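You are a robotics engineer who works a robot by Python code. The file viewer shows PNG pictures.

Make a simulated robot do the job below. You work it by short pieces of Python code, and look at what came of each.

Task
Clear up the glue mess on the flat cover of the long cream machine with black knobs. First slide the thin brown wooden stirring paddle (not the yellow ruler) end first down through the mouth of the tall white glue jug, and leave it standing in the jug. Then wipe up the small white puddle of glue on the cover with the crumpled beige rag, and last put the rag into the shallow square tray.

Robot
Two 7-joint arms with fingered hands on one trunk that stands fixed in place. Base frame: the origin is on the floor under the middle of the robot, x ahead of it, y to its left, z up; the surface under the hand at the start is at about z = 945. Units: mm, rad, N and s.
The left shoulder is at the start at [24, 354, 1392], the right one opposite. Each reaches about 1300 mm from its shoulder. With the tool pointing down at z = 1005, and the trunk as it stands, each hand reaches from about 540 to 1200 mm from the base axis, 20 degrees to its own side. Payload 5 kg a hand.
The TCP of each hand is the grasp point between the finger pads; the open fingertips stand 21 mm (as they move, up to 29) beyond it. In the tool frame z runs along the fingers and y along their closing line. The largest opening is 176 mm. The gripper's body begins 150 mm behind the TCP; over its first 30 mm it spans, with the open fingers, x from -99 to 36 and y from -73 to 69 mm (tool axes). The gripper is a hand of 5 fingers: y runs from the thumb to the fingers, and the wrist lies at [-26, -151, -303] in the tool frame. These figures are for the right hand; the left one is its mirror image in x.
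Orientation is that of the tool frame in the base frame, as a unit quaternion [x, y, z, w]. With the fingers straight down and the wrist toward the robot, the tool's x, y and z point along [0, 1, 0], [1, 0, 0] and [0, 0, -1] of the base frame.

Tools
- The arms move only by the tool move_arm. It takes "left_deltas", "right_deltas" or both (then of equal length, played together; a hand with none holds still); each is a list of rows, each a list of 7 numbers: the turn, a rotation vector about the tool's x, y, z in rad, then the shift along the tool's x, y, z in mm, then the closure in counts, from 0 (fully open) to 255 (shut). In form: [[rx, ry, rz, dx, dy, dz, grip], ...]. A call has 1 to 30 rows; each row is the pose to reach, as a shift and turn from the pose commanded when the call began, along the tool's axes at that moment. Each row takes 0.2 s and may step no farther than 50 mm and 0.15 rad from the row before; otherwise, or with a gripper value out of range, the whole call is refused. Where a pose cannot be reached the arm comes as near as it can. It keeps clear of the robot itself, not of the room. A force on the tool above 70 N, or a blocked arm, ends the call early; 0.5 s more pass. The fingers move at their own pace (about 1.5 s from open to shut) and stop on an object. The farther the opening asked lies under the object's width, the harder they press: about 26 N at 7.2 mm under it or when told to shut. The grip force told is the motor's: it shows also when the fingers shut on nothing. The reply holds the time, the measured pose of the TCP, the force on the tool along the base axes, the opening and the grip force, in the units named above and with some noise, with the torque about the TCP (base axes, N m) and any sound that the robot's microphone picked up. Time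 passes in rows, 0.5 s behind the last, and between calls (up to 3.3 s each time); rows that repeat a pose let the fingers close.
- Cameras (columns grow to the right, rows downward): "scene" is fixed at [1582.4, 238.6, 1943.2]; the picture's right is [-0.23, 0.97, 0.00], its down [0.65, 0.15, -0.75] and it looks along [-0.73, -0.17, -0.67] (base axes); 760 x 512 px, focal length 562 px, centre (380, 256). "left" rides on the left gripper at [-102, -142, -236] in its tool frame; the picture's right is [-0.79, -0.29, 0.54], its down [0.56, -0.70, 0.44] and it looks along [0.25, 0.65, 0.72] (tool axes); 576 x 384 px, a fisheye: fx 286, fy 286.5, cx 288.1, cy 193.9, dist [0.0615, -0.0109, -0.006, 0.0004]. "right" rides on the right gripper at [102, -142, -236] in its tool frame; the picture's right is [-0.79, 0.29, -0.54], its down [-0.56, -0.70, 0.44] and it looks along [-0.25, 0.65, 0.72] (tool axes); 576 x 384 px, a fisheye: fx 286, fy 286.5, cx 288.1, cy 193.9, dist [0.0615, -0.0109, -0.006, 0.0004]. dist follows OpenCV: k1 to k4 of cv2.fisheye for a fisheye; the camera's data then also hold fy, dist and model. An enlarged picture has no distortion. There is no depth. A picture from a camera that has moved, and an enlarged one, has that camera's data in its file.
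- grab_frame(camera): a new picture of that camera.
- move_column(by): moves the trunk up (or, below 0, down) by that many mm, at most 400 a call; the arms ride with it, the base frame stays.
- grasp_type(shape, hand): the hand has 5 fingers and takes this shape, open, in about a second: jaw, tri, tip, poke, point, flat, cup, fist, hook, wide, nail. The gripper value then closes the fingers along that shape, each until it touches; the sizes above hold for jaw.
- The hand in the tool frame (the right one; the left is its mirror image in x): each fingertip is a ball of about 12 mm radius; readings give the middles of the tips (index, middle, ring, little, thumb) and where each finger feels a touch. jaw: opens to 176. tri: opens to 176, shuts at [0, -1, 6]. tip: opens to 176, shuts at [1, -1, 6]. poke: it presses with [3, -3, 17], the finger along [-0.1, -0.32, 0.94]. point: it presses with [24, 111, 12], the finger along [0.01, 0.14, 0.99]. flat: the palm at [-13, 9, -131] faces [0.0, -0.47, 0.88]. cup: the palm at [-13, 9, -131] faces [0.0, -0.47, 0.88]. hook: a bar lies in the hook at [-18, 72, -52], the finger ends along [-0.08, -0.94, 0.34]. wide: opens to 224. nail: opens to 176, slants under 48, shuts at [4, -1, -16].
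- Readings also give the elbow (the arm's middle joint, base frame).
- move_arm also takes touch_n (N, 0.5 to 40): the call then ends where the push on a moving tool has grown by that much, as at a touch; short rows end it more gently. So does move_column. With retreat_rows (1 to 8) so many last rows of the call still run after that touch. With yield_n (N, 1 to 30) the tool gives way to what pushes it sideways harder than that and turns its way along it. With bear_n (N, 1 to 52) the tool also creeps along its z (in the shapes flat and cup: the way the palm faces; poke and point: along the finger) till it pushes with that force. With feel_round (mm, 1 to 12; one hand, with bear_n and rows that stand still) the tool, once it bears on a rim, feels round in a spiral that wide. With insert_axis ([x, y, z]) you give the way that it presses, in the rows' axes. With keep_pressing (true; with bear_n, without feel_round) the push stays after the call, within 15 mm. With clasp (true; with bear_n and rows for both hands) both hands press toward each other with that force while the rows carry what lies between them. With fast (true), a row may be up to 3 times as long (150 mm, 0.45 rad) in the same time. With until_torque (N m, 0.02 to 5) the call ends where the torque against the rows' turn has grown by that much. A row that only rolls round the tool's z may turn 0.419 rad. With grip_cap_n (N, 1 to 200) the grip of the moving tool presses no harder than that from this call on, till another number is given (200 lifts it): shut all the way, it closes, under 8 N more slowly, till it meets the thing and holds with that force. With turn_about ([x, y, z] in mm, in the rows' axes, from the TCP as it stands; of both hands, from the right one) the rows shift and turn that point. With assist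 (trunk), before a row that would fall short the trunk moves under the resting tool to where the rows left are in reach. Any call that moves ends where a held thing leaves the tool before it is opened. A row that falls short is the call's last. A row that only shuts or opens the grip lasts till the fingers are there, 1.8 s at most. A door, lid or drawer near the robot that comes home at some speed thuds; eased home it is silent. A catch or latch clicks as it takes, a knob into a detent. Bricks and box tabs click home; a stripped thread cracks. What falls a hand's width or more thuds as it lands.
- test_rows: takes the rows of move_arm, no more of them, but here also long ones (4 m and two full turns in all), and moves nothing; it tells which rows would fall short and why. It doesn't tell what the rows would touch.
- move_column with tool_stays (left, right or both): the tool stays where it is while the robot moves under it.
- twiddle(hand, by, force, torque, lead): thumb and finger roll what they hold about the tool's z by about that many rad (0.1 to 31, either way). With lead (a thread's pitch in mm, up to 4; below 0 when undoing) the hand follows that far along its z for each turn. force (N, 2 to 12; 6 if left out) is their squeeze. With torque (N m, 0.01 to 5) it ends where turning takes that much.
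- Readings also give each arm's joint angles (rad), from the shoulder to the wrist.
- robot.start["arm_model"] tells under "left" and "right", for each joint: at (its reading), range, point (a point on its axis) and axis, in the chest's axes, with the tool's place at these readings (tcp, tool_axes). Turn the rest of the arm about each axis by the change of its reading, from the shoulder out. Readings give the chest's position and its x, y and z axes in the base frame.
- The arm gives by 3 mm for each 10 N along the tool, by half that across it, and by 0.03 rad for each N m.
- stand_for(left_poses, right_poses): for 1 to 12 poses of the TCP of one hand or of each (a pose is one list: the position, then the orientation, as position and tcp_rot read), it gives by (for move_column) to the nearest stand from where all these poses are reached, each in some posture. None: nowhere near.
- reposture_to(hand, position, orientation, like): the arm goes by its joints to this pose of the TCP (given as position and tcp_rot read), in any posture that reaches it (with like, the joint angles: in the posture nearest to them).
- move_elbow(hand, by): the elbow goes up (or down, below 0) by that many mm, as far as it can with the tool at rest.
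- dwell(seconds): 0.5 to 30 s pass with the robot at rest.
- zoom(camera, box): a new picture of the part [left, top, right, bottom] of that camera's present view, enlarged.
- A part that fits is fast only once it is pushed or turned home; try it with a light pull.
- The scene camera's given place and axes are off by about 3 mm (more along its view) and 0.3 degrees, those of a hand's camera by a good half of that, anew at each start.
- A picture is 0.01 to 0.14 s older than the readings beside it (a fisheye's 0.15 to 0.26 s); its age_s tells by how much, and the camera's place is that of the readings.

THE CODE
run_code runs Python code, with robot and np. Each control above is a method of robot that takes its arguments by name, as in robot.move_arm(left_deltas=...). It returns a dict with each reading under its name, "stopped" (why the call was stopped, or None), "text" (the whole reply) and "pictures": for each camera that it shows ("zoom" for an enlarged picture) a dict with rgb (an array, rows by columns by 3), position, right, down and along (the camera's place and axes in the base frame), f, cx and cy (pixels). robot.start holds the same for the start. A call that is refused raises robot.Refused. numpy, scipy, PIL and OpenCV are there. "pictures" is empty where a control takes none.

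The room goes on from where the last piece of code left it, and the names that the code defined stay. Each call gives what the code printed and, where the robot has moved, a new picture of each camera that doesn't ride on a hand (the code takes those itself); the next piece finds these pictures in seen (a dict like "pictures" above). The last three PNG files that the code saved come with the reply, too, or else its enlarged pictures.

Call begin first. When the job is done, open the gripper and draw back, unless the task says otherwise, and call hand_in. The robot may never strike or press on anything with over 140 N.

Request:
begin()

```text
The code runs in /workdir/runs/start0.
clock: 0.0
left_position: [755.7, 209.8, 1369.0]
left_tcp_rot: [0.707, 0.707, 0.0, 0.0]
left_force: [-0.4, 0.1, 0.5]
left_torque: [-0.01, -0.01, -0.01]
left_finger_gap: 175.5
left_grip_force: 0.0
left_shape: jaw
left_fingertips: [[-11.0, 100.2, 5.3], [19.6, 100.2, 6.7], [48.0, 100.6, 0.3], [75.5, 97.2, -32.5], [-0.7, -101.0, 4.3]]
left_joint angles: [1.637, 0.586, -1.011, 1.847, 1.122, -1.868, 1.049]
left_elbow: [455.3, 603.5, 1433.7]
right_position: [812.6, -334.6, 1334.7]
right_tcp_rot: [0.707, 0.707, 0.0, 0.0]
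right_force: [-0.5, 0.5, -0.8]
right_torque: [-0.01, -0.01, 0.02]
right_finger_gap: 175.5
right_grip_force: 0.0
right_shape: jaw
right_fingertips: [[11.6, 99.8, 5.9], [-18.9, 99.6, 7.2], [-48.1, 100.3, 0.8], [-75.5, 97.9, -32.3], [0.5, -101.0, 4.2]]
right_joint angles: [1.721, 0.82, -1.218, 1.773, -1.925, 1.595, -2.255]
right_elbow: [385.2, -695.3, 1450.5]
trunk travel left (down, up): [-550.0, 251.0]
chest position: [24.8, 0.2, 1392.7]
chest axes: [[0.9995, 0.0, -0.0318], [0.0, 1.0, 0.0], [0.0318, 0.0, 0.9995]]
at 0 s; pictures: scene
```

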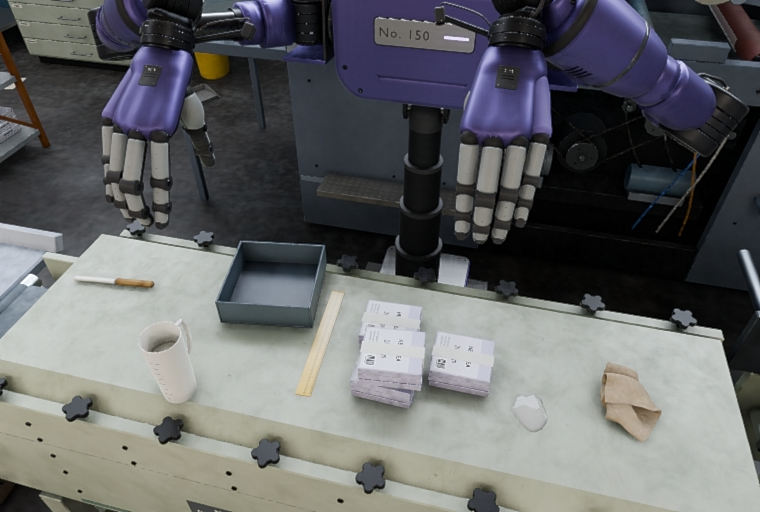

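```python
from PIL import Image
import json
print(robot.start.keys())
print(robot.start['arm_model'])
def save(p,name):
    Image.fromarray(np.array(p['rgb']).astype('uint8')).save(name)
r=robot.zoom(camera='scene',box=[50,230,240,420]); print(r['text']); save(r['pictures']['zoom'],'z1.png')
print({k:v for k,v in r['pictures']['zoom'].items() if k!='rgb'})
r=robot.grab_frame(camera='left'); save(r['pictures']['left'],'l.png'); print({k:v for k,v in r['pictures']['left'].items() if k!='rgb'})
r=robot.grab_frame(camera='right'); save(r['pictures']['right'],'r.png')
```

```text
dict_keys(['stopped', 'text', 'clock', 'left_position', 'left_tcp_rot', 'left_force', 'left_torque', 'left_finger_gap', 'left_grip_force', 'left_shape', 'left_fingertips', 'left_joint angles', 'left_elbow', 'right_position', 'right_tcp_rot', 'right_force', 'right_torque', 'right_finger_gap', 'right_grip_force', 'right_shape', 'right_fingertips', 'right_joint angles', 'right_elbow', 'trunk travel left (down, up)', 'chest position', 'chest axes', 'pictures', 'arm_model'])
{'left': {'at': [1.63799, 0.58573, -1.0102, 1.84726, 1.12277, -1.86803, 1.04982], 'range': [[-1.15192, 2.96706], [-0.40143, 2.56563], [-2.56563, 2.56563], [0.03491, 2.51327], [-2.86234, 2.86234], [-2.00713, 2.00713], [-3.00197, 3.00197]], 'point': [[-0.3, 268.4, 0.1], [-0.3, 354.1, 0.1], [124.1, 436.9, 10.3], [429.9, 604.1, 55.0], [490.1, 494.2, 140.9], [546.6, 234.2, 306.4], [581.7, 234.3, 264.0]], 'axis': [[0.0, -1.0, 0.0], [-0.0817, 0.0, 0.9967], [-0.8305, -0.5528, -0.0681], [0.3621, -0.4431, -0.8201], [-0.1803, 0.8299, -0.528], [-0.6673, -0.4976, -0.5541], [-0.6381, -0.0016, 0.7699]], 'slides': [False, False, False, False, False, False, False], 'tcp': [711.2, 208.5, 11.0], 'tool_axes': [[-0.0009, 1.0, 0.0014], [0.9989, 0.0008, 0.0463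], [0.0463, 0.0014, -0.9989]]}, 'right': {'at': [1.72142, 0.81943, -1.21841, 1.77395, -1.9244, 1.59593, -2.25514], 'range': [[-1.15192, 2.96706], [-0.40143, 2.56563], [-2.56563, 2.56563], [0.03491, 2.51327], [-2.86234, 2.86234], [-2.00713, 2.00713], [-3.00197, 3.00197]], 'point': [[-0.3, -268.4, 0.1], [-0.3, -354.1, 0.1], [100.5, -463.6, 16.9], [358.6, -695.4, 72.8], [456.9, -602.7, 142.3], [604.5, -359.9, 274.3], [639.6, -359.9, 232.0]], 'axis': [[0.0, -1.0, 0.0], [0.1645, 0.0, -0.9864], [0.6733, -0.7308, 0.1123], [-0.4032, -0.2356, 0.8843], [0.4711, 0.775, 0.4213], [-0.5963, 0.6318, -0.4952], [0.6379, -0.0016, -0.7701]], 'slides': [False, False, False, False, False, False, False], 'tcp': [769.0, -334.2, -21.1], 'tool_axes': [[0.0007, 1.0, -0.0015], [0.9989, -0.0006, 0.046], [0.046, -0.0015, -0.9989]]}}
2.69 times; it has an f, cx and cy of its own
{'position': array([1582.4,  238.6, 1943.2]), 'right': array([-0.2322,  0.9727,  0.    ]), 'down': array([ 0.6476,  0.1546, -0.7461]), 'along': array([-0.7257, -0.1732, -0.6658]), 'f': 1515.8, 'cx': 1013.3, 'cy': 70.1, 'age_s': 0.03}
{'position': array([ 612.7,  105.6, 1605.6]), 'right': array([-0.2864, -0.7906, -0.5412]), 'down': array([-0.7024,  0.5574, -0.4426]), 'along': array([ 0.6515,  0.2535, -0.715 ]), 'f': 286.0, 'cx': 288.1, 'cy': 193.9, 'fy': 286.5, 'dist': array([ 0.0615, -0.0109, -0.006 ,  0.0004]), 'model': 'fisheye', 'age_s': 0.226}
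at 0 s; pictures: z1.png, l.png, r.png
```

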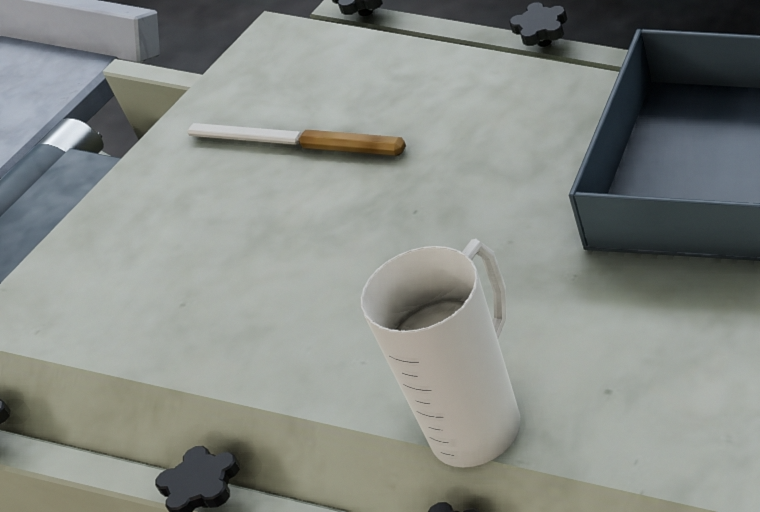

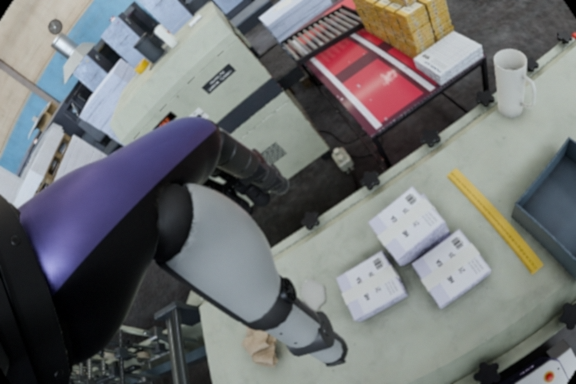

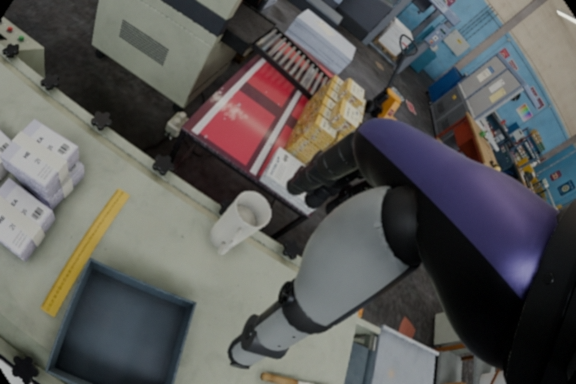

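```python
import cv2
from scipy.spatial.transform import Rotation as R
def ray(p,u,v):
    if p.get('model')=='fisheye':
        K=np.array([[p['f'],0,p['cx']],[0,p['fy'],p['cy']],[0,0,1.]])
        xy=cv2.fisheye.undistortPoints(np.array([[[u,v]]],float),K,np.array(p['dist'],float))[0,0]
    else:
        xy=[(u-p['cx'])/p['f'],(v-p['cy'])/p['f']]
    d=np.array(p['right'])*xy[0]+np.array(p['down'])*xy[1]+np.array(p['along'])
    return np.array(p['position'],float),d/np.linalg.norm(d)
def onz(p,u,v,z=945):
    o,d=ray(p,u,v); return o+d*(z-o[2])/d[2]
def proj(p,X):
    X=np.array(X,float)-np.array(p['position'])
    c=np.array([X@p['right'],X@p['down'],X@p['along']])
    if p.get('model')=='fisheye':
        r=np.hypot(c[0],c[1]); th=np.arctan2(r,c[2]); k=p['dist']
        td=th*(1+k[0]*th**2+k[1]*th**4+k[2]*th**6+k[3]*th**8)
        return np.array([p['cx']+p['f']*td*c[0]/r,p['cy']+p['fy']*td*c[1]/r])
    return np.array([p['cx']+p['f']*c[0]/c[2],p['cy']+p['f']*c[1]/c[2]])
def tri(*obs):
    A=np.zeros((3,3));b=np.zeros(3);rs=[]
    for p,u,v in obs:
        o,d=ray(p,u,v);M=np.eye(3)-np.outer(d,d);A+=M;b+=M@o;rs.append((o,M))
    X=np.linalg.solve(A,b)
    return X,[round(float(np.linalg.norm(M@(X-o))),1) for o,M in rs]
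np.set_printoptions(precision=2,suppress=True)
def zoom(cam,box,name):
    r=robot.zoom(camera=cam,box=box); p=r['pictures']['zoom']; save(p,name); return p
def grab(cam,name):
    r=robot.grab_frame(camera=cam); p=r['pictures'][cam]; save(p,name); return p
S0=robot.start['pictures']['scene']
zp=zoom('scene',[60,245,170,320],'z1.png')
zr=zoom('scene',[495,340,680,465],'z2.png')
zj=zoom('scene',[105,310,240,410],'z3.png')
for n,(u,v) in dict(p1=(76,278),p2=(153,285),jugbase=(180,390),pud=(530,412),rag=(628,402),tray1=(221,322),tray2=(313,327),tray3=(326,270)).items(): print(n,onz(S0,u,v))
```

```text
p1 [ 756.7  -756.53  945.  ]
p2 [ 733.96 -551.96  945.  ]
jugbase [1003.9  -332.03  945.  ]
pud [886.96 386.22 945.  ]
rag [815.87 582.13 945.  ]
tray1 [ 808.48 -331.18  945.  ]
tray2 [ 772.91 -115.44  945.  ]
tray3 [ 579.94 -144.61  945.  ]
at 0 s; pictures: z1.png, z2.png, z3.png
```

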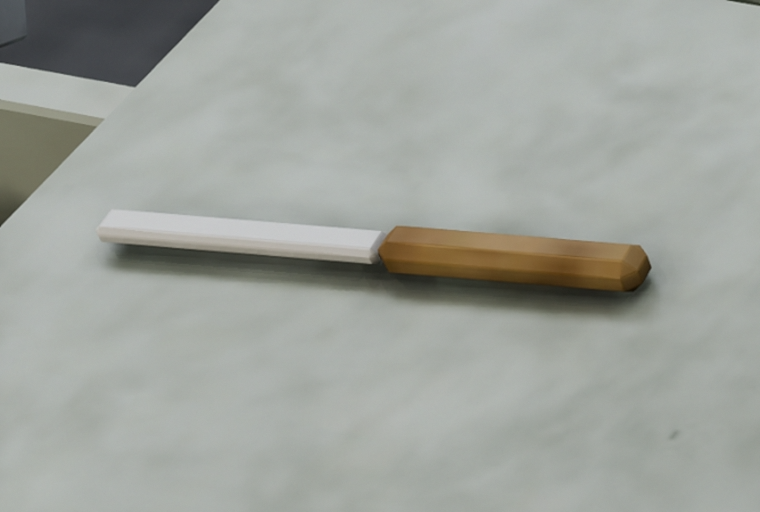

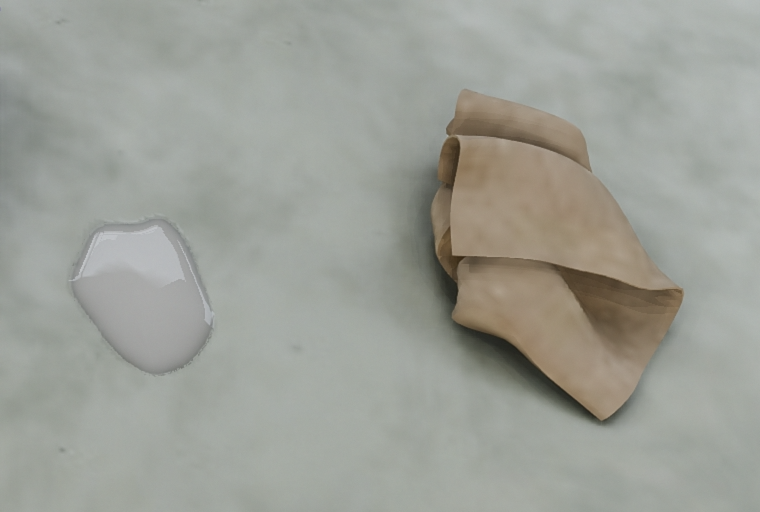

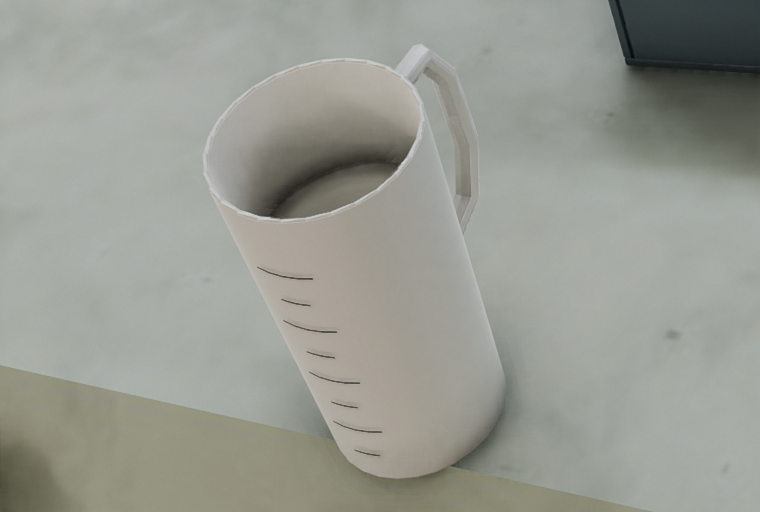

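```python
zjr=zoom('right',[190,175,295,270],'z1.png')
zjl=zoom('left',[470,35,560,130],'z2.png')
zpr=zoom('right',[230,330,340,384],'z3.png')
```

```text
at 0 s; pictures: z1.png, z2.png, z3.png
```

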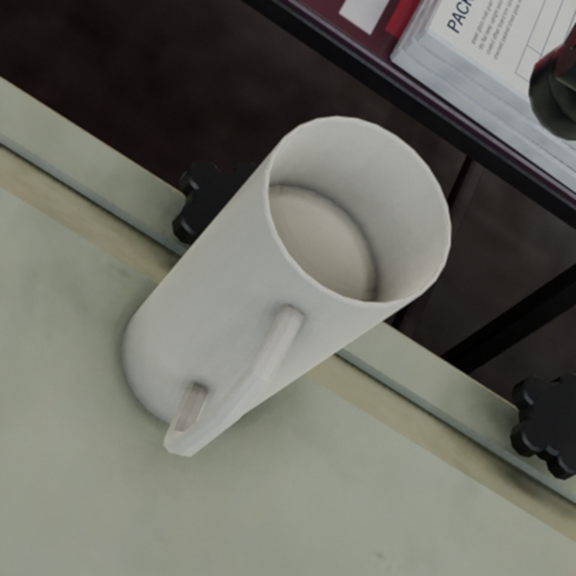

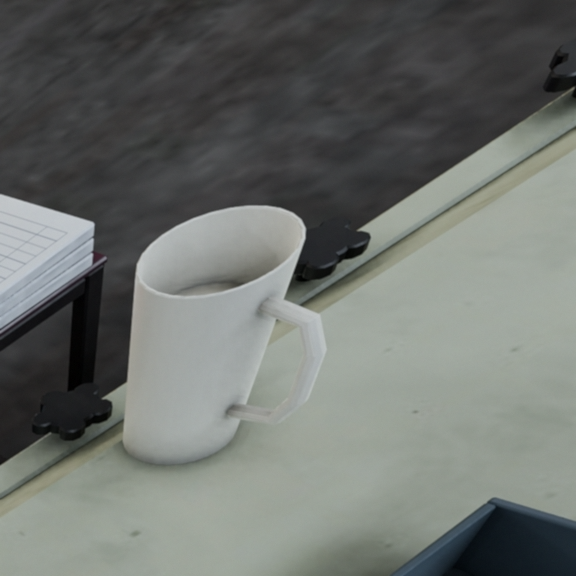

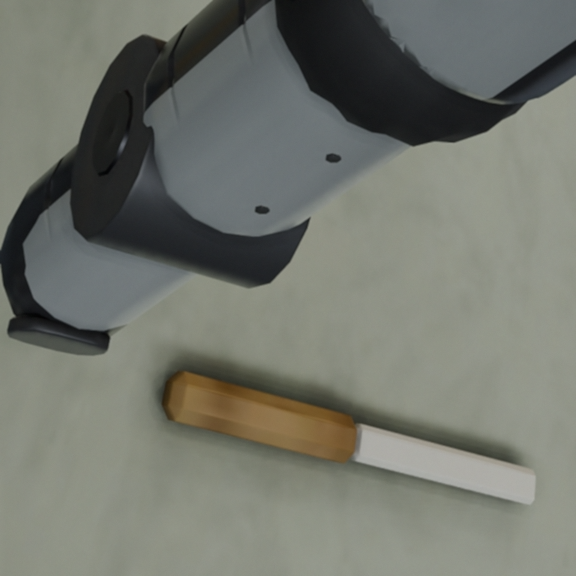

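```python
print('handle end',tri((zp,646,267),(zpr,167,396)))
print('junction',tri((zp,383,247),(zpr,357,443)))
print('blade tip',tri((zp,103,226),(zpr,535,486)))
from scipy.optimize import least_squares
rim=[(zj,[(204,165),(222,112),(270,75),(340,59),(400,75),(423,115),(405,170),(350,208),(290,220),(230,207)]),
(zjr,[(268,190),(283,141),(330,117),(385,129),(430,170),(451,230),(438,278),(385,302),(330,288),(285,245)]),
(zjl,[(137,268),(165,234),(215,210),(265,206),(304,226),(290,260),(240,287),(185,296),(150,288)])]
def res(x):
    o=[]
    for p,pts in rim:
        for u,v in pts:
            X=onz(p,u,v,x[2]); o.append(np.hypot(X[0]-x[0],X[1]-x[1])-x[3])
    return o
s=least_squares(res,[1000,-330,1100,40]); print(s.x,np.array(s.fun))
for p,pts in [(zj,[(350,460),(400,478),(450,468),(490,440),(505,400)]),(zjr,[(123,350),(135,390),(160,418)]),(zjl,[(124,440),(150,461),(190,462),(225,445)])]:
    print([onz(p,u,v)[:2] for u,v in pts])
print('handle top',tri((zj,421,47),(zjl,320,316)))
```

```text
handle end (array([ 732.82, -552.7 ,  948.34]), [3.3, 3.3])
junction (array([ 746.49, -652.89,  949.86]), [4.0, 4.0])
blade tip (array([ 761.49, -759.29,  951.26]), [3.8, 3.8])
[1001.39 -336.54 1113.77   39.24] [-3.73 -3.29 -2.37 -1.16  1.63  3.82  6.04  4.2   0.9  -1.63 -0.67 -1.97
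 -3.58 -3.93 -2.82  0.15  2.65  2.24  1.7   0.76  0.71  2.57  5.29  3.25
  0.87 -1.33 -3.66 -4.09 -2.56]
[array([1032.37, -347.11]), array([1035.37, -323.24]), array([1026.42, -305.93]), array([1010.52, -296.49]), array([ 991.36, -299.62])]
[array([ 982.09, -308.34]), array([ 968.59, -321.87]), array([ 963.25, -337.73])]
[array([1024.55, -312.2 ]), array([ 993.87, -307.25]), array([ 973.66, -321.26]), array([ 970.2 , -345.09])]
handle top (array([ 931.75, -335.05, 1091.28]), [3.8, 3.8])
at 0 s; pictures: none, as the robot has not moved
```

```python
for sh in ['tip','nail','tri']:
    r=robot.grasp_type(shape=sh,hand='right'); print(sh,r['right_fingertips'])
    r=robot.move_arm(right_deltas=[[0,0,0,0,0,0,215]]); print(r['right_finger_gap'],r['right_fingertips'])
    zoom('scene',[60,60,280,240],'z_%s.png'%sh)
print(r['text'])
```

```text
tip [[0.1, 100.9, 4.9], [-15.8, -6.4, -75.0], [-44.0, -13.6, -94.0], [-64.1, -16.5, -98.7], [0.5, -101.0, 4.2]]
25.4 [[1.6, 25.3, 6.7], [-14.4, -5.3, -81.7], [-42.5, -11.9, -97.3], [-64.1, -14.6, -108.0], [0.1, -27.9, 5.3]]
nail [[0.0, 95.9, 5.2], [-14.8, -6.8, -82.0], [-42.5, -11.9, -97.3], [-64.1, -14.6, -108.0], [0.8, -98.5, 4.9]]
28.3 [[3.8, 27.0, -14.5], [-14.4, -6.8, -82.9], [-42.5, -11.9, -97.3], [-63.5, -13.8, -108.0], [2.4, -28.4, -15.8]]
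tri [[13.0, 93.9, 7.5], [-15.9, 88.6, 7.3], [-42.5, -11.9, -97.3], [-63.5, -13.8, -108.0], [-0.2, -98.6, 4.7]]
26.0 [[14.7, 25.5, 7.0], [-16.4, 25.5, 7.3], [-43.5, -12.2, -97.1], [-64.0, -13.6, -108.7], [0.5, -27.7, 4.6]]
clock: 12.4
left_position: [754.5, 208.6, 1368.7]
left_tcp_rot: [0.706, 0.708, 0.0, 0.0]
left_force: [0.3, 0.4, 0.7]
left_mean force: [0.18, -0.1, -0.03]
left_torque: [0.0, -0.02, 0.01]
left_finger_gap: 175.5
left_grip_force: 0.2
left_shape: jaw
left_fingertips: [[-11.0, 100.2, 5.3], [19.6, 100.2, 6.7], [48.0, 100.6, 0.3], [75.5, 97.2, -32.5], [-0.7, -101.0, 4.3]]
left_joint angles: [1.637, 0.586, -1.011, 1.848, 1.124, -1.868, 1.049]
left_elbow: [456.3, 604.5, 1431.2]
right_position: [810.5, -334.3, 1335.2]
right_tcp_rot: [0.707, 0.707, -0.001, 0.0]
right_force: [0.1, 0.6, 1.2]
right_mean force: [0.02, -0.06, 0.06]
right_torque: [-0.01, 0.02, 0.04]
right_finger_gap: 26.0
right_grip_force: 0.1
right_shape: tri
right_fingertips: [[14.7, 25.5, 7.0], [-16.4, 25.5, 7.3], [-43.5, -12.2, -97.1], [-64.0, -13.6, -108.7], [0.5, -27.7, 4.6]]
right_joint angles: [1.723, 0.82, -1.218, 1.777, -1.922, 1.599, -2.255]
right_elbow: [384.8, -696.4, 1454.6]
right joints allow a turn about the tool's z of: [2.094, -0.524]
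trunk travel left (down, up): [-550.0, 251.0]
chest position: [24.5, 0.2, 1392.7]
chest axes: [[0.9995, 0.0, -0.0317], [0.0, 1.0, 0.0], [0.0317, 0.0, 0.9995]]
at 12 s; pictures: scene, z_tip.png, z_nail.png, z_tri.png
```

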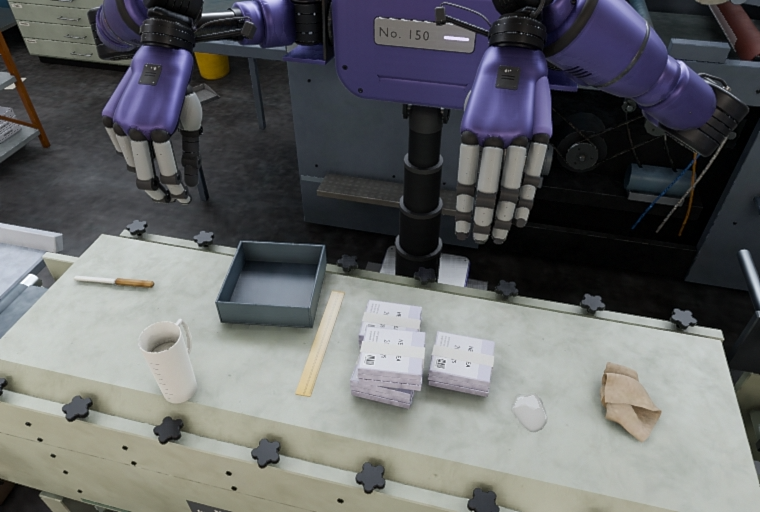

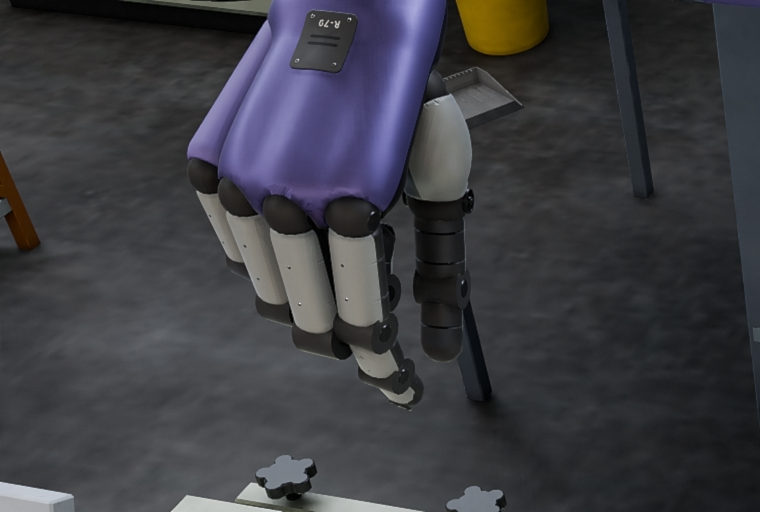

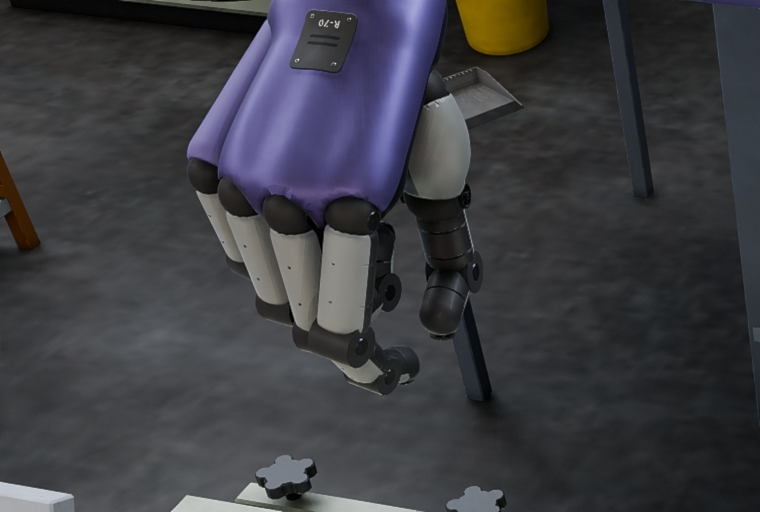

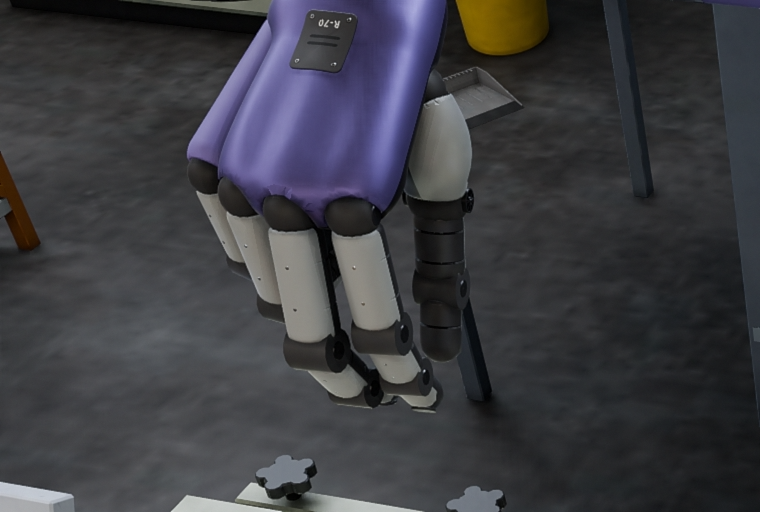

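```python
last={'r':r}
G={'left':0,'right':215}
def state():
    return last['r']
def pose(h,r=None):
    r=r or last['r']
    return np.array(r[h+'_position'],float),R.from_quat(r[h+'_tcp_rot'])
def rot(x,z):
    x=np.array(x,float);z=np.array(z,float);z/=np.linalg.norm(z);x-=z*(x@z);x/=np.linalg.norm(x)
    return R.from_matrix(np.c_[x,np.cross(z,x),z])
def mkrows(h,way,g=None,step=35,astep=0.11,start=None):
    p0,R0=start or pose(h); g=G[h] if g is None else g
    rows=[];pa,Ra=p0,R0
    for pb,Rb in way:
        pb=pa if pb is None else np.array(pb,float); Rb=Ra if Rb is None else Rb
        dv=(Ra.inv()*Rb).as_rotvec()
        n=int(max(1,np.ceil(np.linalg.norm(pb-pa)/step),np.ceil(np.linalg.norm(dv)/astep)))
        for i in range(1,n+1):
            p=pa+(pb-pa)*i/n; Ri=Ra*R.from_rotvec(dv*i/n)
            rows.append([*map(float,(R0.inv()*Ri).as_rotvec()),*map(float,R0.inv().apply(p-p0)),g])
        pa,Ra=pb,Rb
    return rows
def brief(h,r=None):
    r=r or last['r']; p,Q=pose(h,r)
    print(h,'p',p,'x',Q.as_matrix()[:,0],'z',Q.as_matrix()[:,2],'F',r[h+'_force'],r.get(h+'_mean force'),'T',r[h+'_torque'],'gap',r[h+'_finger_gap'],'gf',r[h+'_grip_force'],'stop',r['stopped'])
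    for k in r:
        if k not in robot.start and 'mean force' not in k and 'allow a turn' not in k: print('   ',k,r[k])
def mv(h,rows,**kw):
    r=robot.move_arm(**{h+'_deltas':rows},**kw); last['r']=r; G[h]=rows[-1][6]; brief(h); return r
def go(h,p=None,Q=None,g=None,step=35,astep=0.11,hold=1,**kw):
    rows=mkrows(h,[(p,Q)],g,step,astep); rows+= [rows[-1]]*hold
    assert len(rows)<=30,len(rows)
    return mv(h,rows,**kw)
def test(h,way,**kw):
    rows=mkrows(h,way,**kw); r=robot.test_rows(**{h+'_deltas':rows}); print(r['text'])
Qg=rot([-0.137,0.99,0],[0,0,-1])
test('right',[([736,-578,1100],Qg),([736,-578,965],Qg)])
go('right',[736,-578,1100],Qg,g=150)
print(last['r']['right_joint angles'])
pr1=grab('right','r.png')
```

```text
every row is in reach
right fingertips at the last pose, as now bent (base frame): [[760.0, -560.0, 958.0], [764.0, -591.0, 958.0], [730.0, -623.0, 1062.0], [731.0, -644.0, 1074.0], [710.0, -582.0, 960.0]]
right p [ 735.2 -578.1 1098. ] x [-0.13  0.99 -0.  ] z [ 0.01  0.   -1.  ] F [0.5, -0.2, 0.3] None T [0.02, -0.01, 0.02] gap 70.0 gf 0.0 stop None
[1.333, 1.365, -1.244, 1.932, -1.892, 1.061, -2.649]
at 15 s; pictures: scene, r.png
```

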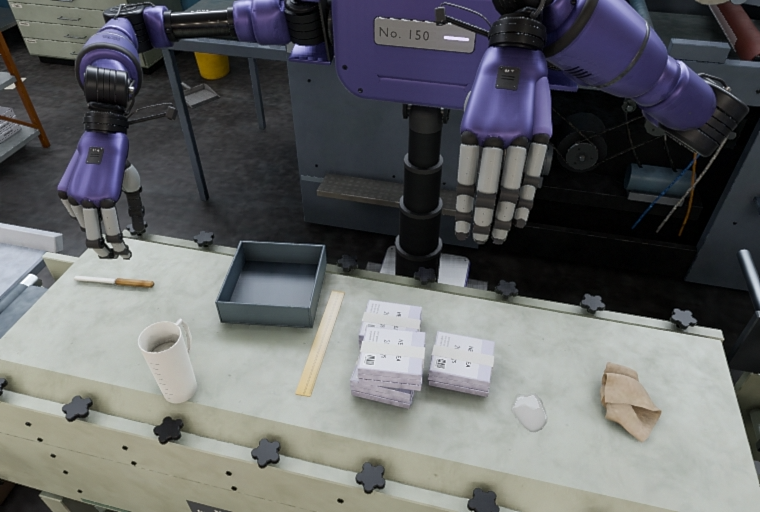

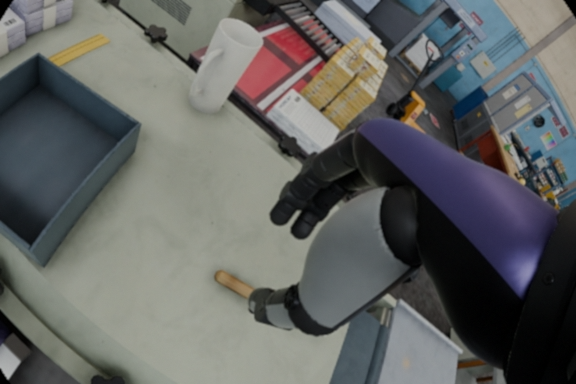

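```python
zp2=zoom('right',[195,245,285,325],'z1.png')
zj2=zoom('right',[170,10,285,120],'z2.png')
for yaw in [0,20,40,60,80]:
    a=np.radians(yaw); Qi=rot([0,0,1],[np.cos(a),np.sin(a),0])
    print('yaw',yaw)
    test('right',[([740,-578,1250],Qg),([900,-450,1350],Qi),([995,-340,1350],Qi),([995,-340,1140],Qi)],step=100,astep=0.3)
```

```text
yaw 0
right hand would fall short: row 7, 8, 9, 10, 11, 12, 13, 14, 15 (row 7: joint 5 at its end (1 is at the shoulder); short by 5.0 mm and 0.035 rad; another posture of the arm reaches the last pose; with assist the robot looks for a place from which the rows are in reach)
right fingertips at the last pose, as now bent (base frame): [[1002.0, -388.0, 1156.0], [1002.0, -388.0, 1125.0], [897.0, -326.0, 1097.0], [886.0, -325.0, 1078.0], [999.0, -289.0, 1140.0]]
yaw 20
right hand would fall short: row 8, 9, 10, 11, 12, 13, 14 (row 8: joint 5 at its end (1 is at the shoulder); short by 19.0 mm and 0.157 rad; another posture of the arm reaches the last pose; with assist the robot looks for a place from which the rows are in reach)
right fingertips at the last pose, as now bent (base frame): [[1018.0, -382.0, 1156.0], [1018.0, -382.0, 1125.0], [899.0, -360.0, 1097.0], [888.0, -363.0, 1078.0], [982.0, -290.0, 1140.0]]
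yaw 40
right hand would fall short: row 11, 12 (row 11: joint 5 at its end (1 is at the shoulder); short by 37.0 mm and 0.0 rad; another posture of the arm reaches the last pose; with assist the robot looks for a place from which the rows are in reach)
right fingertips at the last pose, as now bent (base frame): [[1032.0, -372.0, 1156.0], [1032.0, -372.0, 1125.0], [912.0, -392.0, 1097.0], [903.0, -398.0, 1078.0], [966.0, -297.0, 1140.0]]
yaw 60
every row is in reach
right fingertips at the last pose, as now bent (base frame): [[1041.0, -357.0, 1156.0], [1041.0, -357.0, 1125.0], [935.0, -417.0, 1097.0], [929.0, -426.0, 1078.0], [954.0, -310.0, 1140.0]]
yaw 80
every row is in reach
right fingertips at the last pose, as now bent (base frame): [[1044.0, -340.0, 1156.0], [1044.0, -340.0, 1125.0], [965.0, -432.0, 1097.0], [962.0, -443.0, 1078.0], [946.0, -325.0, 1140.0]]
at 15 s; pictures: scene, z1.png, z2.png
```

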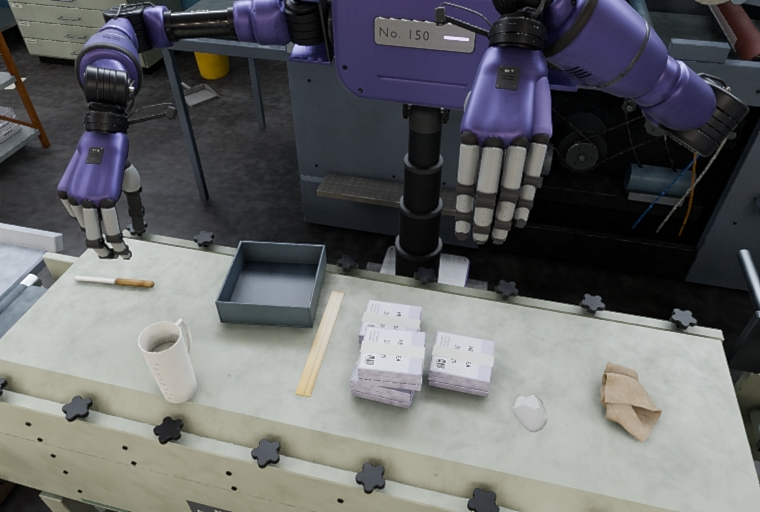

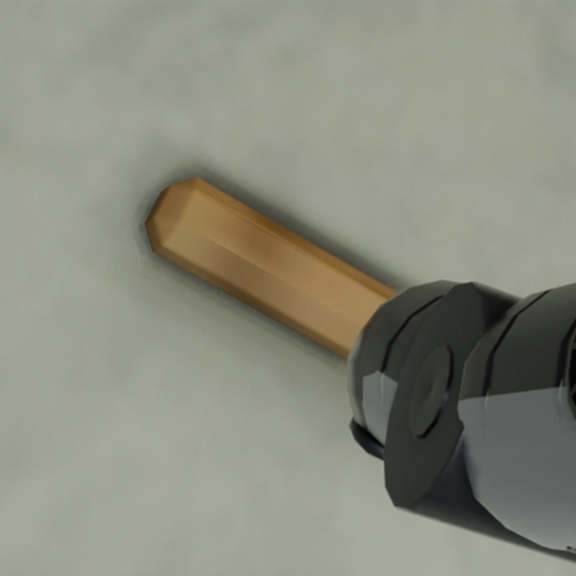

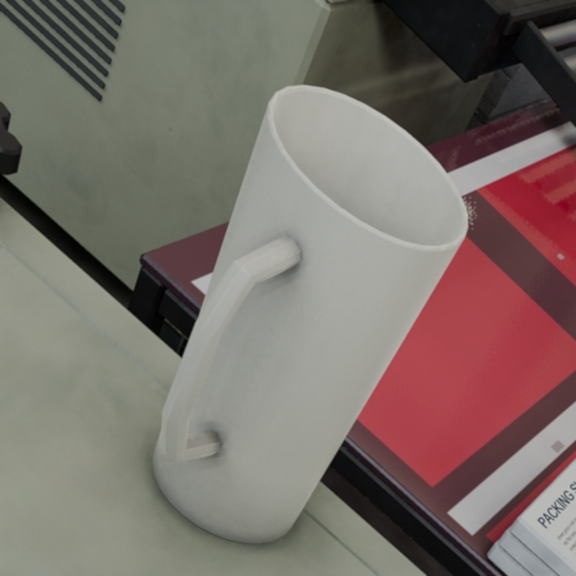

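```python
print('handle end',tri((zpr,166,396),(zp2,149,219)), tri((zp,646,267),(zp2,149,219)))
for z in [950,954,958]:
    print(z,[onz(zp2,u,v,z) for u,v in [(149,219),(198,178),(155,254),(390,288),(345,359)]])
    print(z,[onz(zpr,u,v,z) for u,v in [(166,396),(185,371),(172,420),(350,413),(345,463),(535,470),(530,504)]])
rim_all=rim+[(zj2,[(269,112),(295,86),(350,97),(410,136),(455,185),(467,225),(440,249),(385,237),(325,198),(282,150)])]
def fitrim(rr):
    def res(x):
        o=[]
        for p,pts in rr:
            for u,v in pts:
                X=onz(p,u,v,x[2]); o.append(np.hypot(X[0]-x[0],X[1]-x[1])-x[3])
        return o
    s=least_squares(res,[1000,-330,1110,40]); print(s.x,np.std(s.fun))
fitrim(rim_all); fitrim([rim_all[1],rim_all[3]]); fitrim([rim_all[1],rim_all[2],rim_all[3]]); fitrim([rim_all[0],rim_all[3]])
print([onz(zj2,u,v) for u,v in [(153,462),(170,502),(215,535),(255,543),(290,528)]])
```

```text
handle end (array([ 733.23, -556.73,  945.34]), [0.9, 0.9]) (array([ 731.11, -553.9 ,  945.18]), [2.5, 2.5])
950 [array([ 730.59, -555.41,  950.  ]), array([ 745.4, -559.5,  950. ]), array([ 725.01, -561.19,  950.  ]), array([ 752.83, -614.64,  950.  ]), array([ 732.14, -613.38,  950.  ])]
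950 [array([ 733.44, -554.99,  950.  ]), array([ 744.66, -560.45,  950.  ]), array([ 726.5 , -561.21,  950.  ]), array([ 756.94, -650.23,  950.  ]), array([ 738.5 , -653.51,  950.  ]), array([ 768.56, -763.95,  950.  ]), array([ 754.75, -763.83,  950.  ])]
954 [array([ 729.  , -554.77,  954.  ]), array([ 743.66, -558.83,  954.  ]), array([ 723.48, -560.49,  954.  ]), array([ 751.01, -613.39,  954.  ]), array([ 730.54, -612.14,  954.  ])]
954 [array([ 733.03, -552.89,  954.  ]), array([ 744.18, -558.31,  954.  ]), array([ 726.14, -559.07,  954.  ]), array([ 756.38, -647.51,  954.  ]), array([ 738.05, -650.77,  954.  ]), array([ 767.92, -760.5 ,  954.  ]), array([ 754.21, -760.38,  954.  ])]
958 [array([ 727.42, -554.14,  958.  ]), array([ 741.91, -558.15,  958.  ]), array([ 721.95, -559.79,  958.  ]), array([ 749.19, -612.13,  958.  ]), array([ 728.94, -610.89,  958.  ])]
958 [array([ 732.62, -550.8 ,  958.  ]), array([ 743.7 , -556.18,  958.  ]), array([ 725.77, -556.93,  958.  ]), array([ 755.82, -644.8 ,  958.  ]), array([ 737.61, -648.04,  958.  ]), array([ 767.29, -757.05,  958.  ]), array([ 753.66, -756.93,  958.  ])]
[1000.98 -339.24 1109.43   39.51] 3.654548822298128
[1002.74 -338.68 1106.76   39.4 ] 1.1667912157618072
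[1003.25 -340.84 1108.2    39.54] 3.4116194372081465
[ 998.26 -337.18 1108.31   39.54] 1.2505877953355404
[array([ 971.44, -315.58,  945.  ]), array([ 959.37, -334.62,  945.  ]), array([ 962.31, -357.67,  945.  ]), array([ 975.5, -370.9,  945. ]), array([ 998.97, -374.82,  945.  ])]
at 15 s; pictures: none, as the robot has not moved
```

```python
go('right',[737.5,-580,995],Qg,g=185)
pr2=grab('right','r.png')
go('right',[737.5,-580,950],Qg,step=4,touch_n=3)
print(last['r']['text'])
zoom('right',[220,180,380,320],'z1.png');zoom('scene',[60,215,190,310],'z2.png')
```

```text
right p [ 738.3 -578.7  995.3] x [-0.14  0.99  0.  ] z [-0. -0. -1.] F [0.5, -1.1, -0.5] None T [0.02, 0.03, 0.01] gap 48.3 gf 0.1 stop None
right p [ 737.2 -580.2  965.4] x [-0.14  0.99  0.  ] z [-0.01 -0.   -1.  ] F [-0.4, -0.3, 1.5] None T [0.0, 0.03, 0.01] gap 48.8 gf 0.0 stop stopped in row 10 (right hand): the force on the tool changed by as much as was asked; the commanded pose now lies on the row's line, as far along as the tool got
    right_touch [None, None, None, None, [7.4, -42.6, 22.3]]
    stopped in row 10 (right hand) the force on the tool changed by as much as was asked; the commanded pose now lies on the row's line, as far along as the tool got
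clock: 19.1
left_position: [756.5, 211.3, 1367.7]
left_tcp_rot: [0.706, 0.708, 0.0, 0.0]
left_force: [0.5, 0.0, 0.6]
left_torque: [0.01, -0.02, -0.02]
left_finger_gap: 175.5
left_grip_force: 0.0
left_shape: jaw
left_fingertips: [[-11.0, 100.2, 5.3], [19.6, 100.2, 6.7], [48.0, 100.6, 0.3], [75.5, 97.2, -32.5], [-0.7, -101.0, 4.3]]
left_joint angles: [1.646, 0.585, -1.005, 1.841, 1.127, -1.874, 1.045]
left_elbow: [454.6, 602.7, 1430.5]
right_position: [737.2, -580.2, 965.4]
right_tcp_rot: [0.655, 0.756, -0.002, -0.002]
right_force: [-0.4, -0.3, 1.5]
right_torque: [0.0, 0.03, 0.01]
right_finger_gap: 48.8
right_grip_force: 0.0
right_shape: tri
right_fingertips: [[14.8, 35.4, 7.8], [-15.3, 35.8, 7.1], [-42.9, -12.1, -97.2], [-63.2, -13.1, -108.1], [-0.1, -37.6, 5.4]]
right_touch: [-, -, -, -, [7.4, -42.6, 22.3]]
right_joint angles: [1.25, 1.344, -1.398, 1.887, -2.016, 0.857, -2.602]
right_elbow: [166.0, -831.0, 1339.0]
right joints allow a turn about the tool's z of: [5.76, -0.175]
trunk travel left (down, up): [-543.0, 258.0]
chest position: [25.6, -1.2, 1386.3]
chest axes: [[0.9995, 0.0, -0.033], [0.0, 1.0, 0.0001], [0.033, -0.0001, 0.9995]]
stopped in row 10 (right hand): the force on the tool changed by as much as was asked; the commanded pose now lies on the row's line, as far along as the tool got
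at 19 s; pictures: scene, r.png, z1.png, z2.png
```

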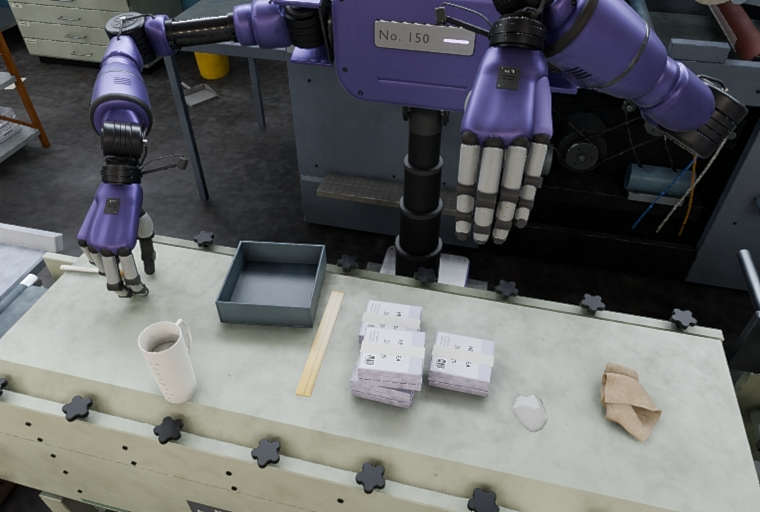

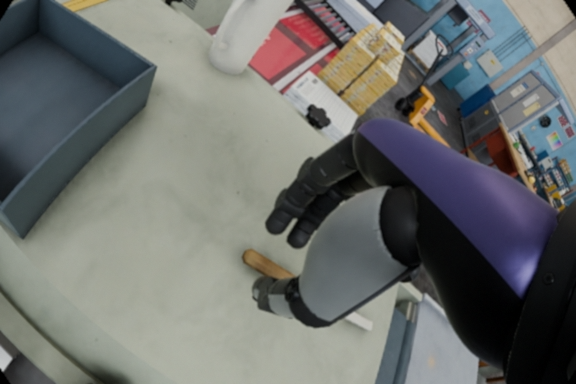

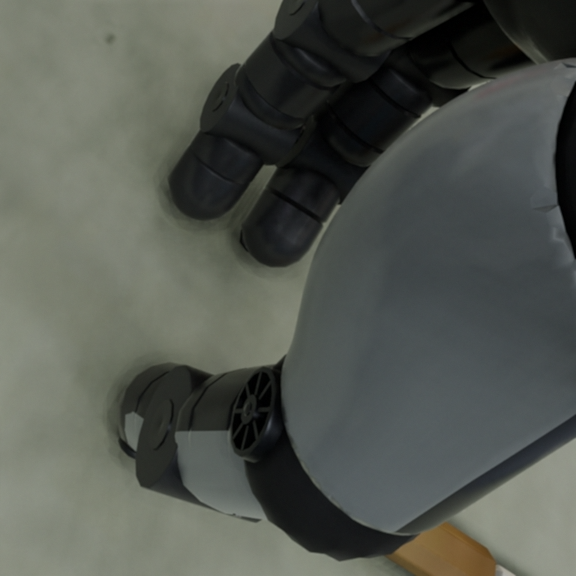

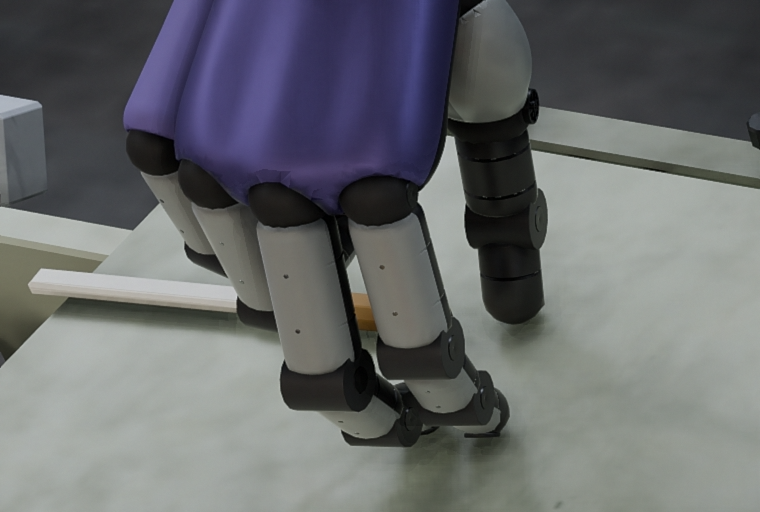

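```python
za=zoom('scene',[35,235,135,305],'z1.png');zb=zoom('right',[300,290,420,384],'z2.png');pr3=grab('right','r.png')
print([onz(pr2,u,v,950) for u,v in [(244,256),(371,326)]])
print(onz(za,20,200,950))
for k,v in last['r'].items():
    if k not in ('pictures','text') and k not in robot.start: print(k,v)
```

```text
[array([ 732.31, -554.81,  950.  ]), array([ 763.02, -759.41,  950.  ])]
[ 733.44 -890.85  950.  ]
right_touch [None, None, None, None, [7.4, -42.6, 22.3]]
right joints allow a turn about the tool's z of [5.76, -0.175]
stopped in row 10 (right hand) the force on the tool changed by as much as was asked; the commanded pose now lies on the row's line, as far along as the tool got
at 19 s; pictures: z1.png, z2.png, r.png
```

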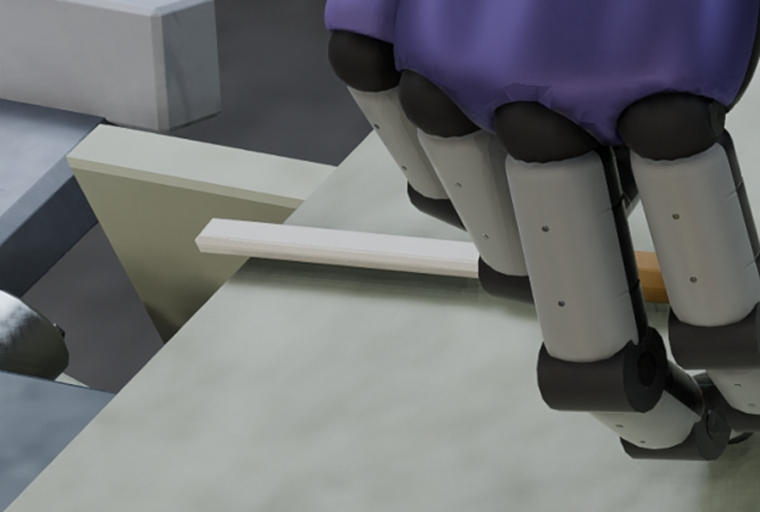

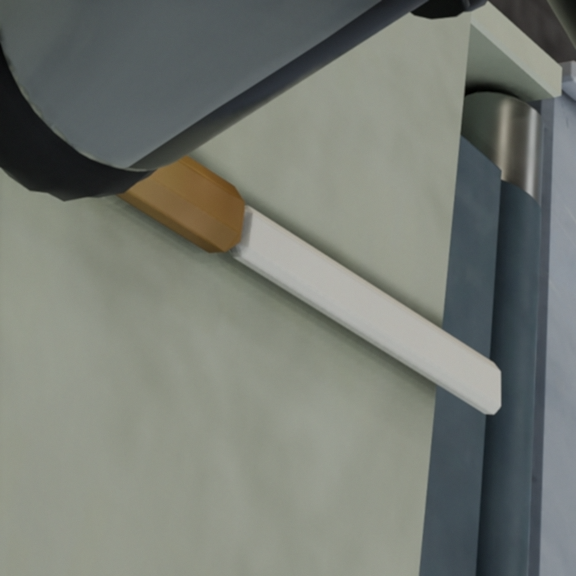

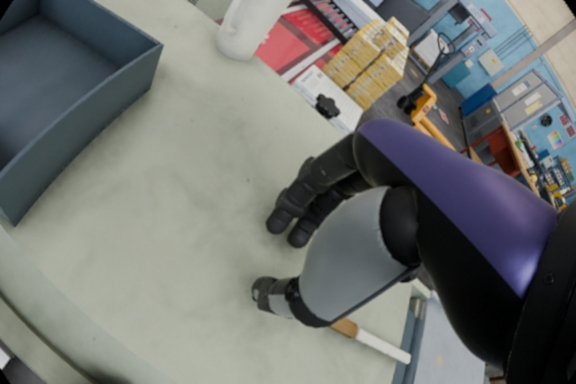

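```python
go('right',[737.5,-580,1060],Qg,step=15)
pr4=grab('right','r.png')
za=zoom('scene',[45,235,165,315],'z1.png');zb=zoom('right',[260,280,380,384],'z2.png')
```

```text
right p [ 737.8 -579.6 1059.6] x [-0.13  0.99  0.  ] z [ 0.  0. -1.] F [-0.3, 0.1, -0.3] None T [-0.02, -0.03, -0.04] gap 48.8 gf 0.1 stop None
at 21 s; pictures: scene, r.png, z1.png, z2.png
```

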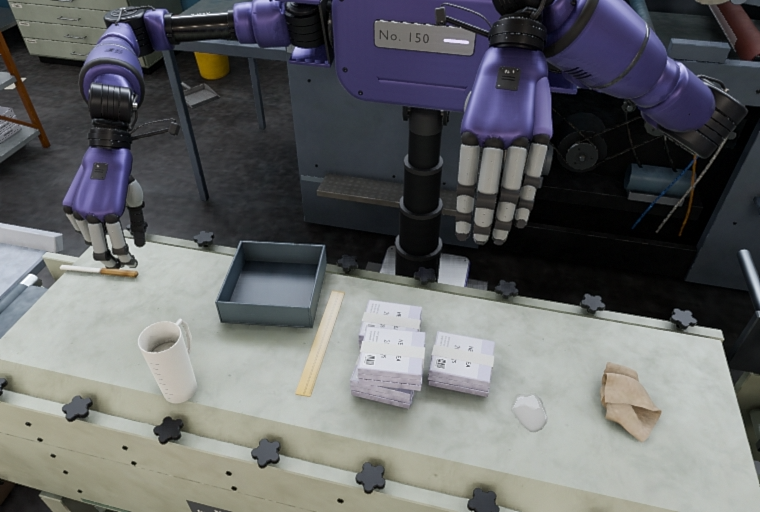

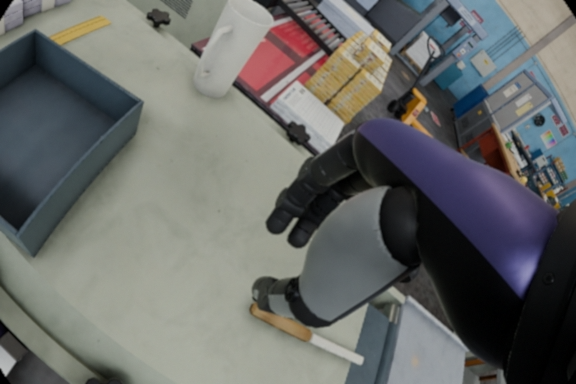

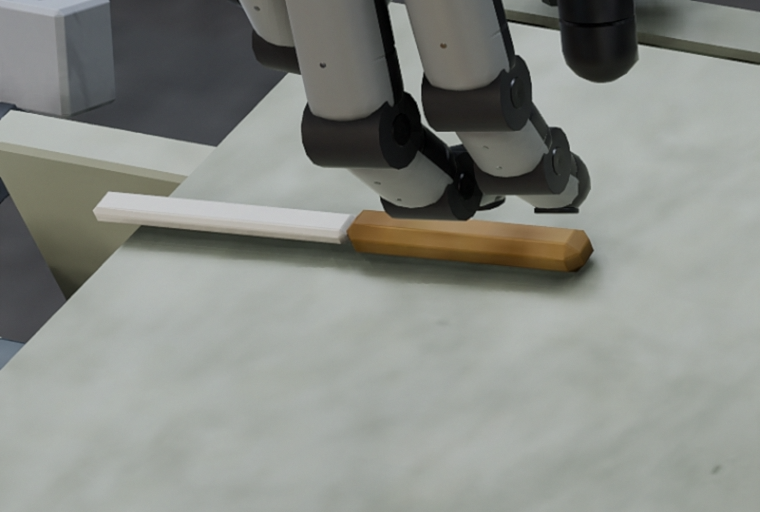

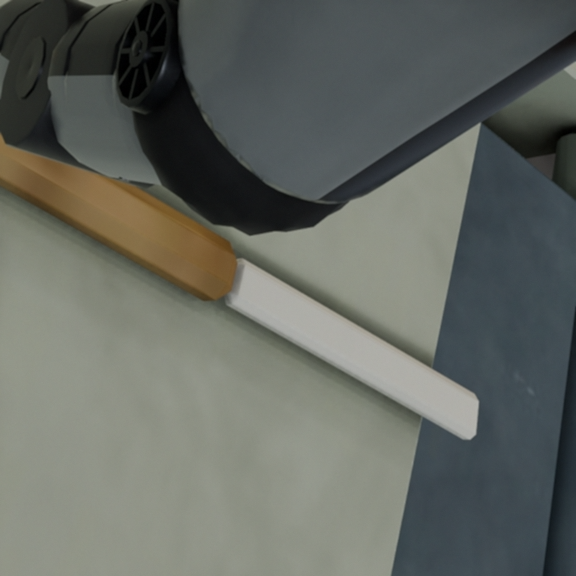

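```python
zc=zoom('right',[230,285,290,335],'z1.png')
print('tip',tri((za,98,208),(zb,477,420)),'junction',tri((za,352,229),(zb,233,282)))
print([onz(za,u,v,950) for u,v in [(590,250),(352,229),(98,208)]])
print([onz(zp,u,v,950) for u,v in [(646,267),(383,247),(103,226)]])
print([onz(zb,u,v,950) for u,v in [(233,282),(477,420)]],onz(pr4,250,309,950))
```

```text
tip (array([ 734.27, -820.23,  951.31]), [4.3, 4.3]) junction (array([ 721.28, -712.29,  950.15]), [4.2, 4.2])
[array([ 711.1 , -605.89,  950.  ]), array([ 722.46, -706.81,  950.  ]), array([ 735.48, -815.4 ,  950.  ])]
[array([ 734.79, -547.33,  950.  ]), array([ 747.88, -647.48,  950.  ]), array([ 762.11, -755.23,  950.  ])]
[array([ 723.16, -717.25,  950.  ]), array([ 736.46, -827.39,  950.  ])] [ 708.07 -614.64  950.  ]
at 21 s; pictures: z1.png
```

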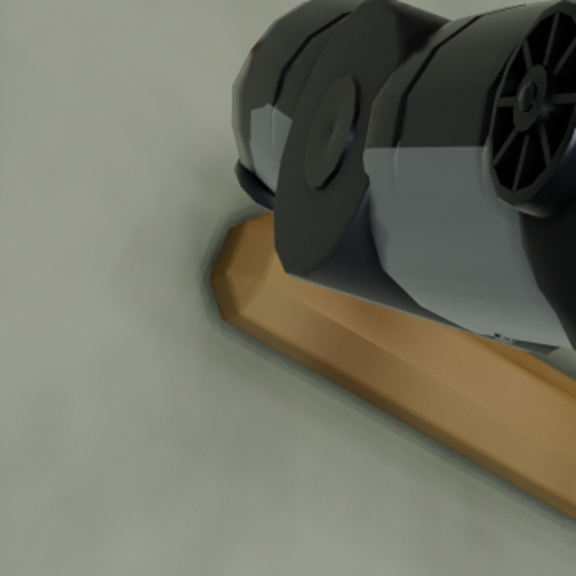

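```python
print(onz(zc,212,277,950))
Qg=rot([-0.125,0.992,0],[0,0,-1])
test('right',[([712.5,-638,1040],Qg),([712.5,-638,964],Qg)])
go('right',[712.5,-638,1040],Qg,step=20)
go('right',[712.5,-638,988],Qg,step=10)
pr5=grab('right','r.png'); zc=zoom('right',[225,195,335,315],'z1.png')
print(last['r']['right_joint angles'])
```

```text
[ 706.78 -614.58  950.  ]
every row is in reach
right fingertips at the last pose, as now bent (base frame): [[746.0, -620.0, 959.0], [751.0, -650.0, 959.0], [706.0, -683.0, 1063.0], [706.0, -703.0, 1074.0], [675.0, -644.0, 961.0]]
right p [ 712.4 -640.1 1041.8] x [-0.13  0.99  0.  ] z [ 0.  0. -1.] F [0.7, 0.2, -0.5] None T [0.01, 0.02, 0.02] gap 48.8 gf 0.1 stop None
right p [ 711.8 -637.9  988. ] x [-0.12  0.99 -0.01] z [-0.   -0.01 -1.  ] F [0.4, 0.1, 0.4] None T [-0.07, 0.0, -0.02] gap 48.8 gf 0.0 stop None
[1.216, 1.445, -1.34, 1.892, -1.932, 0.841, -2.704]
at 24 s; pictures: scene, r.png, z1.png
```

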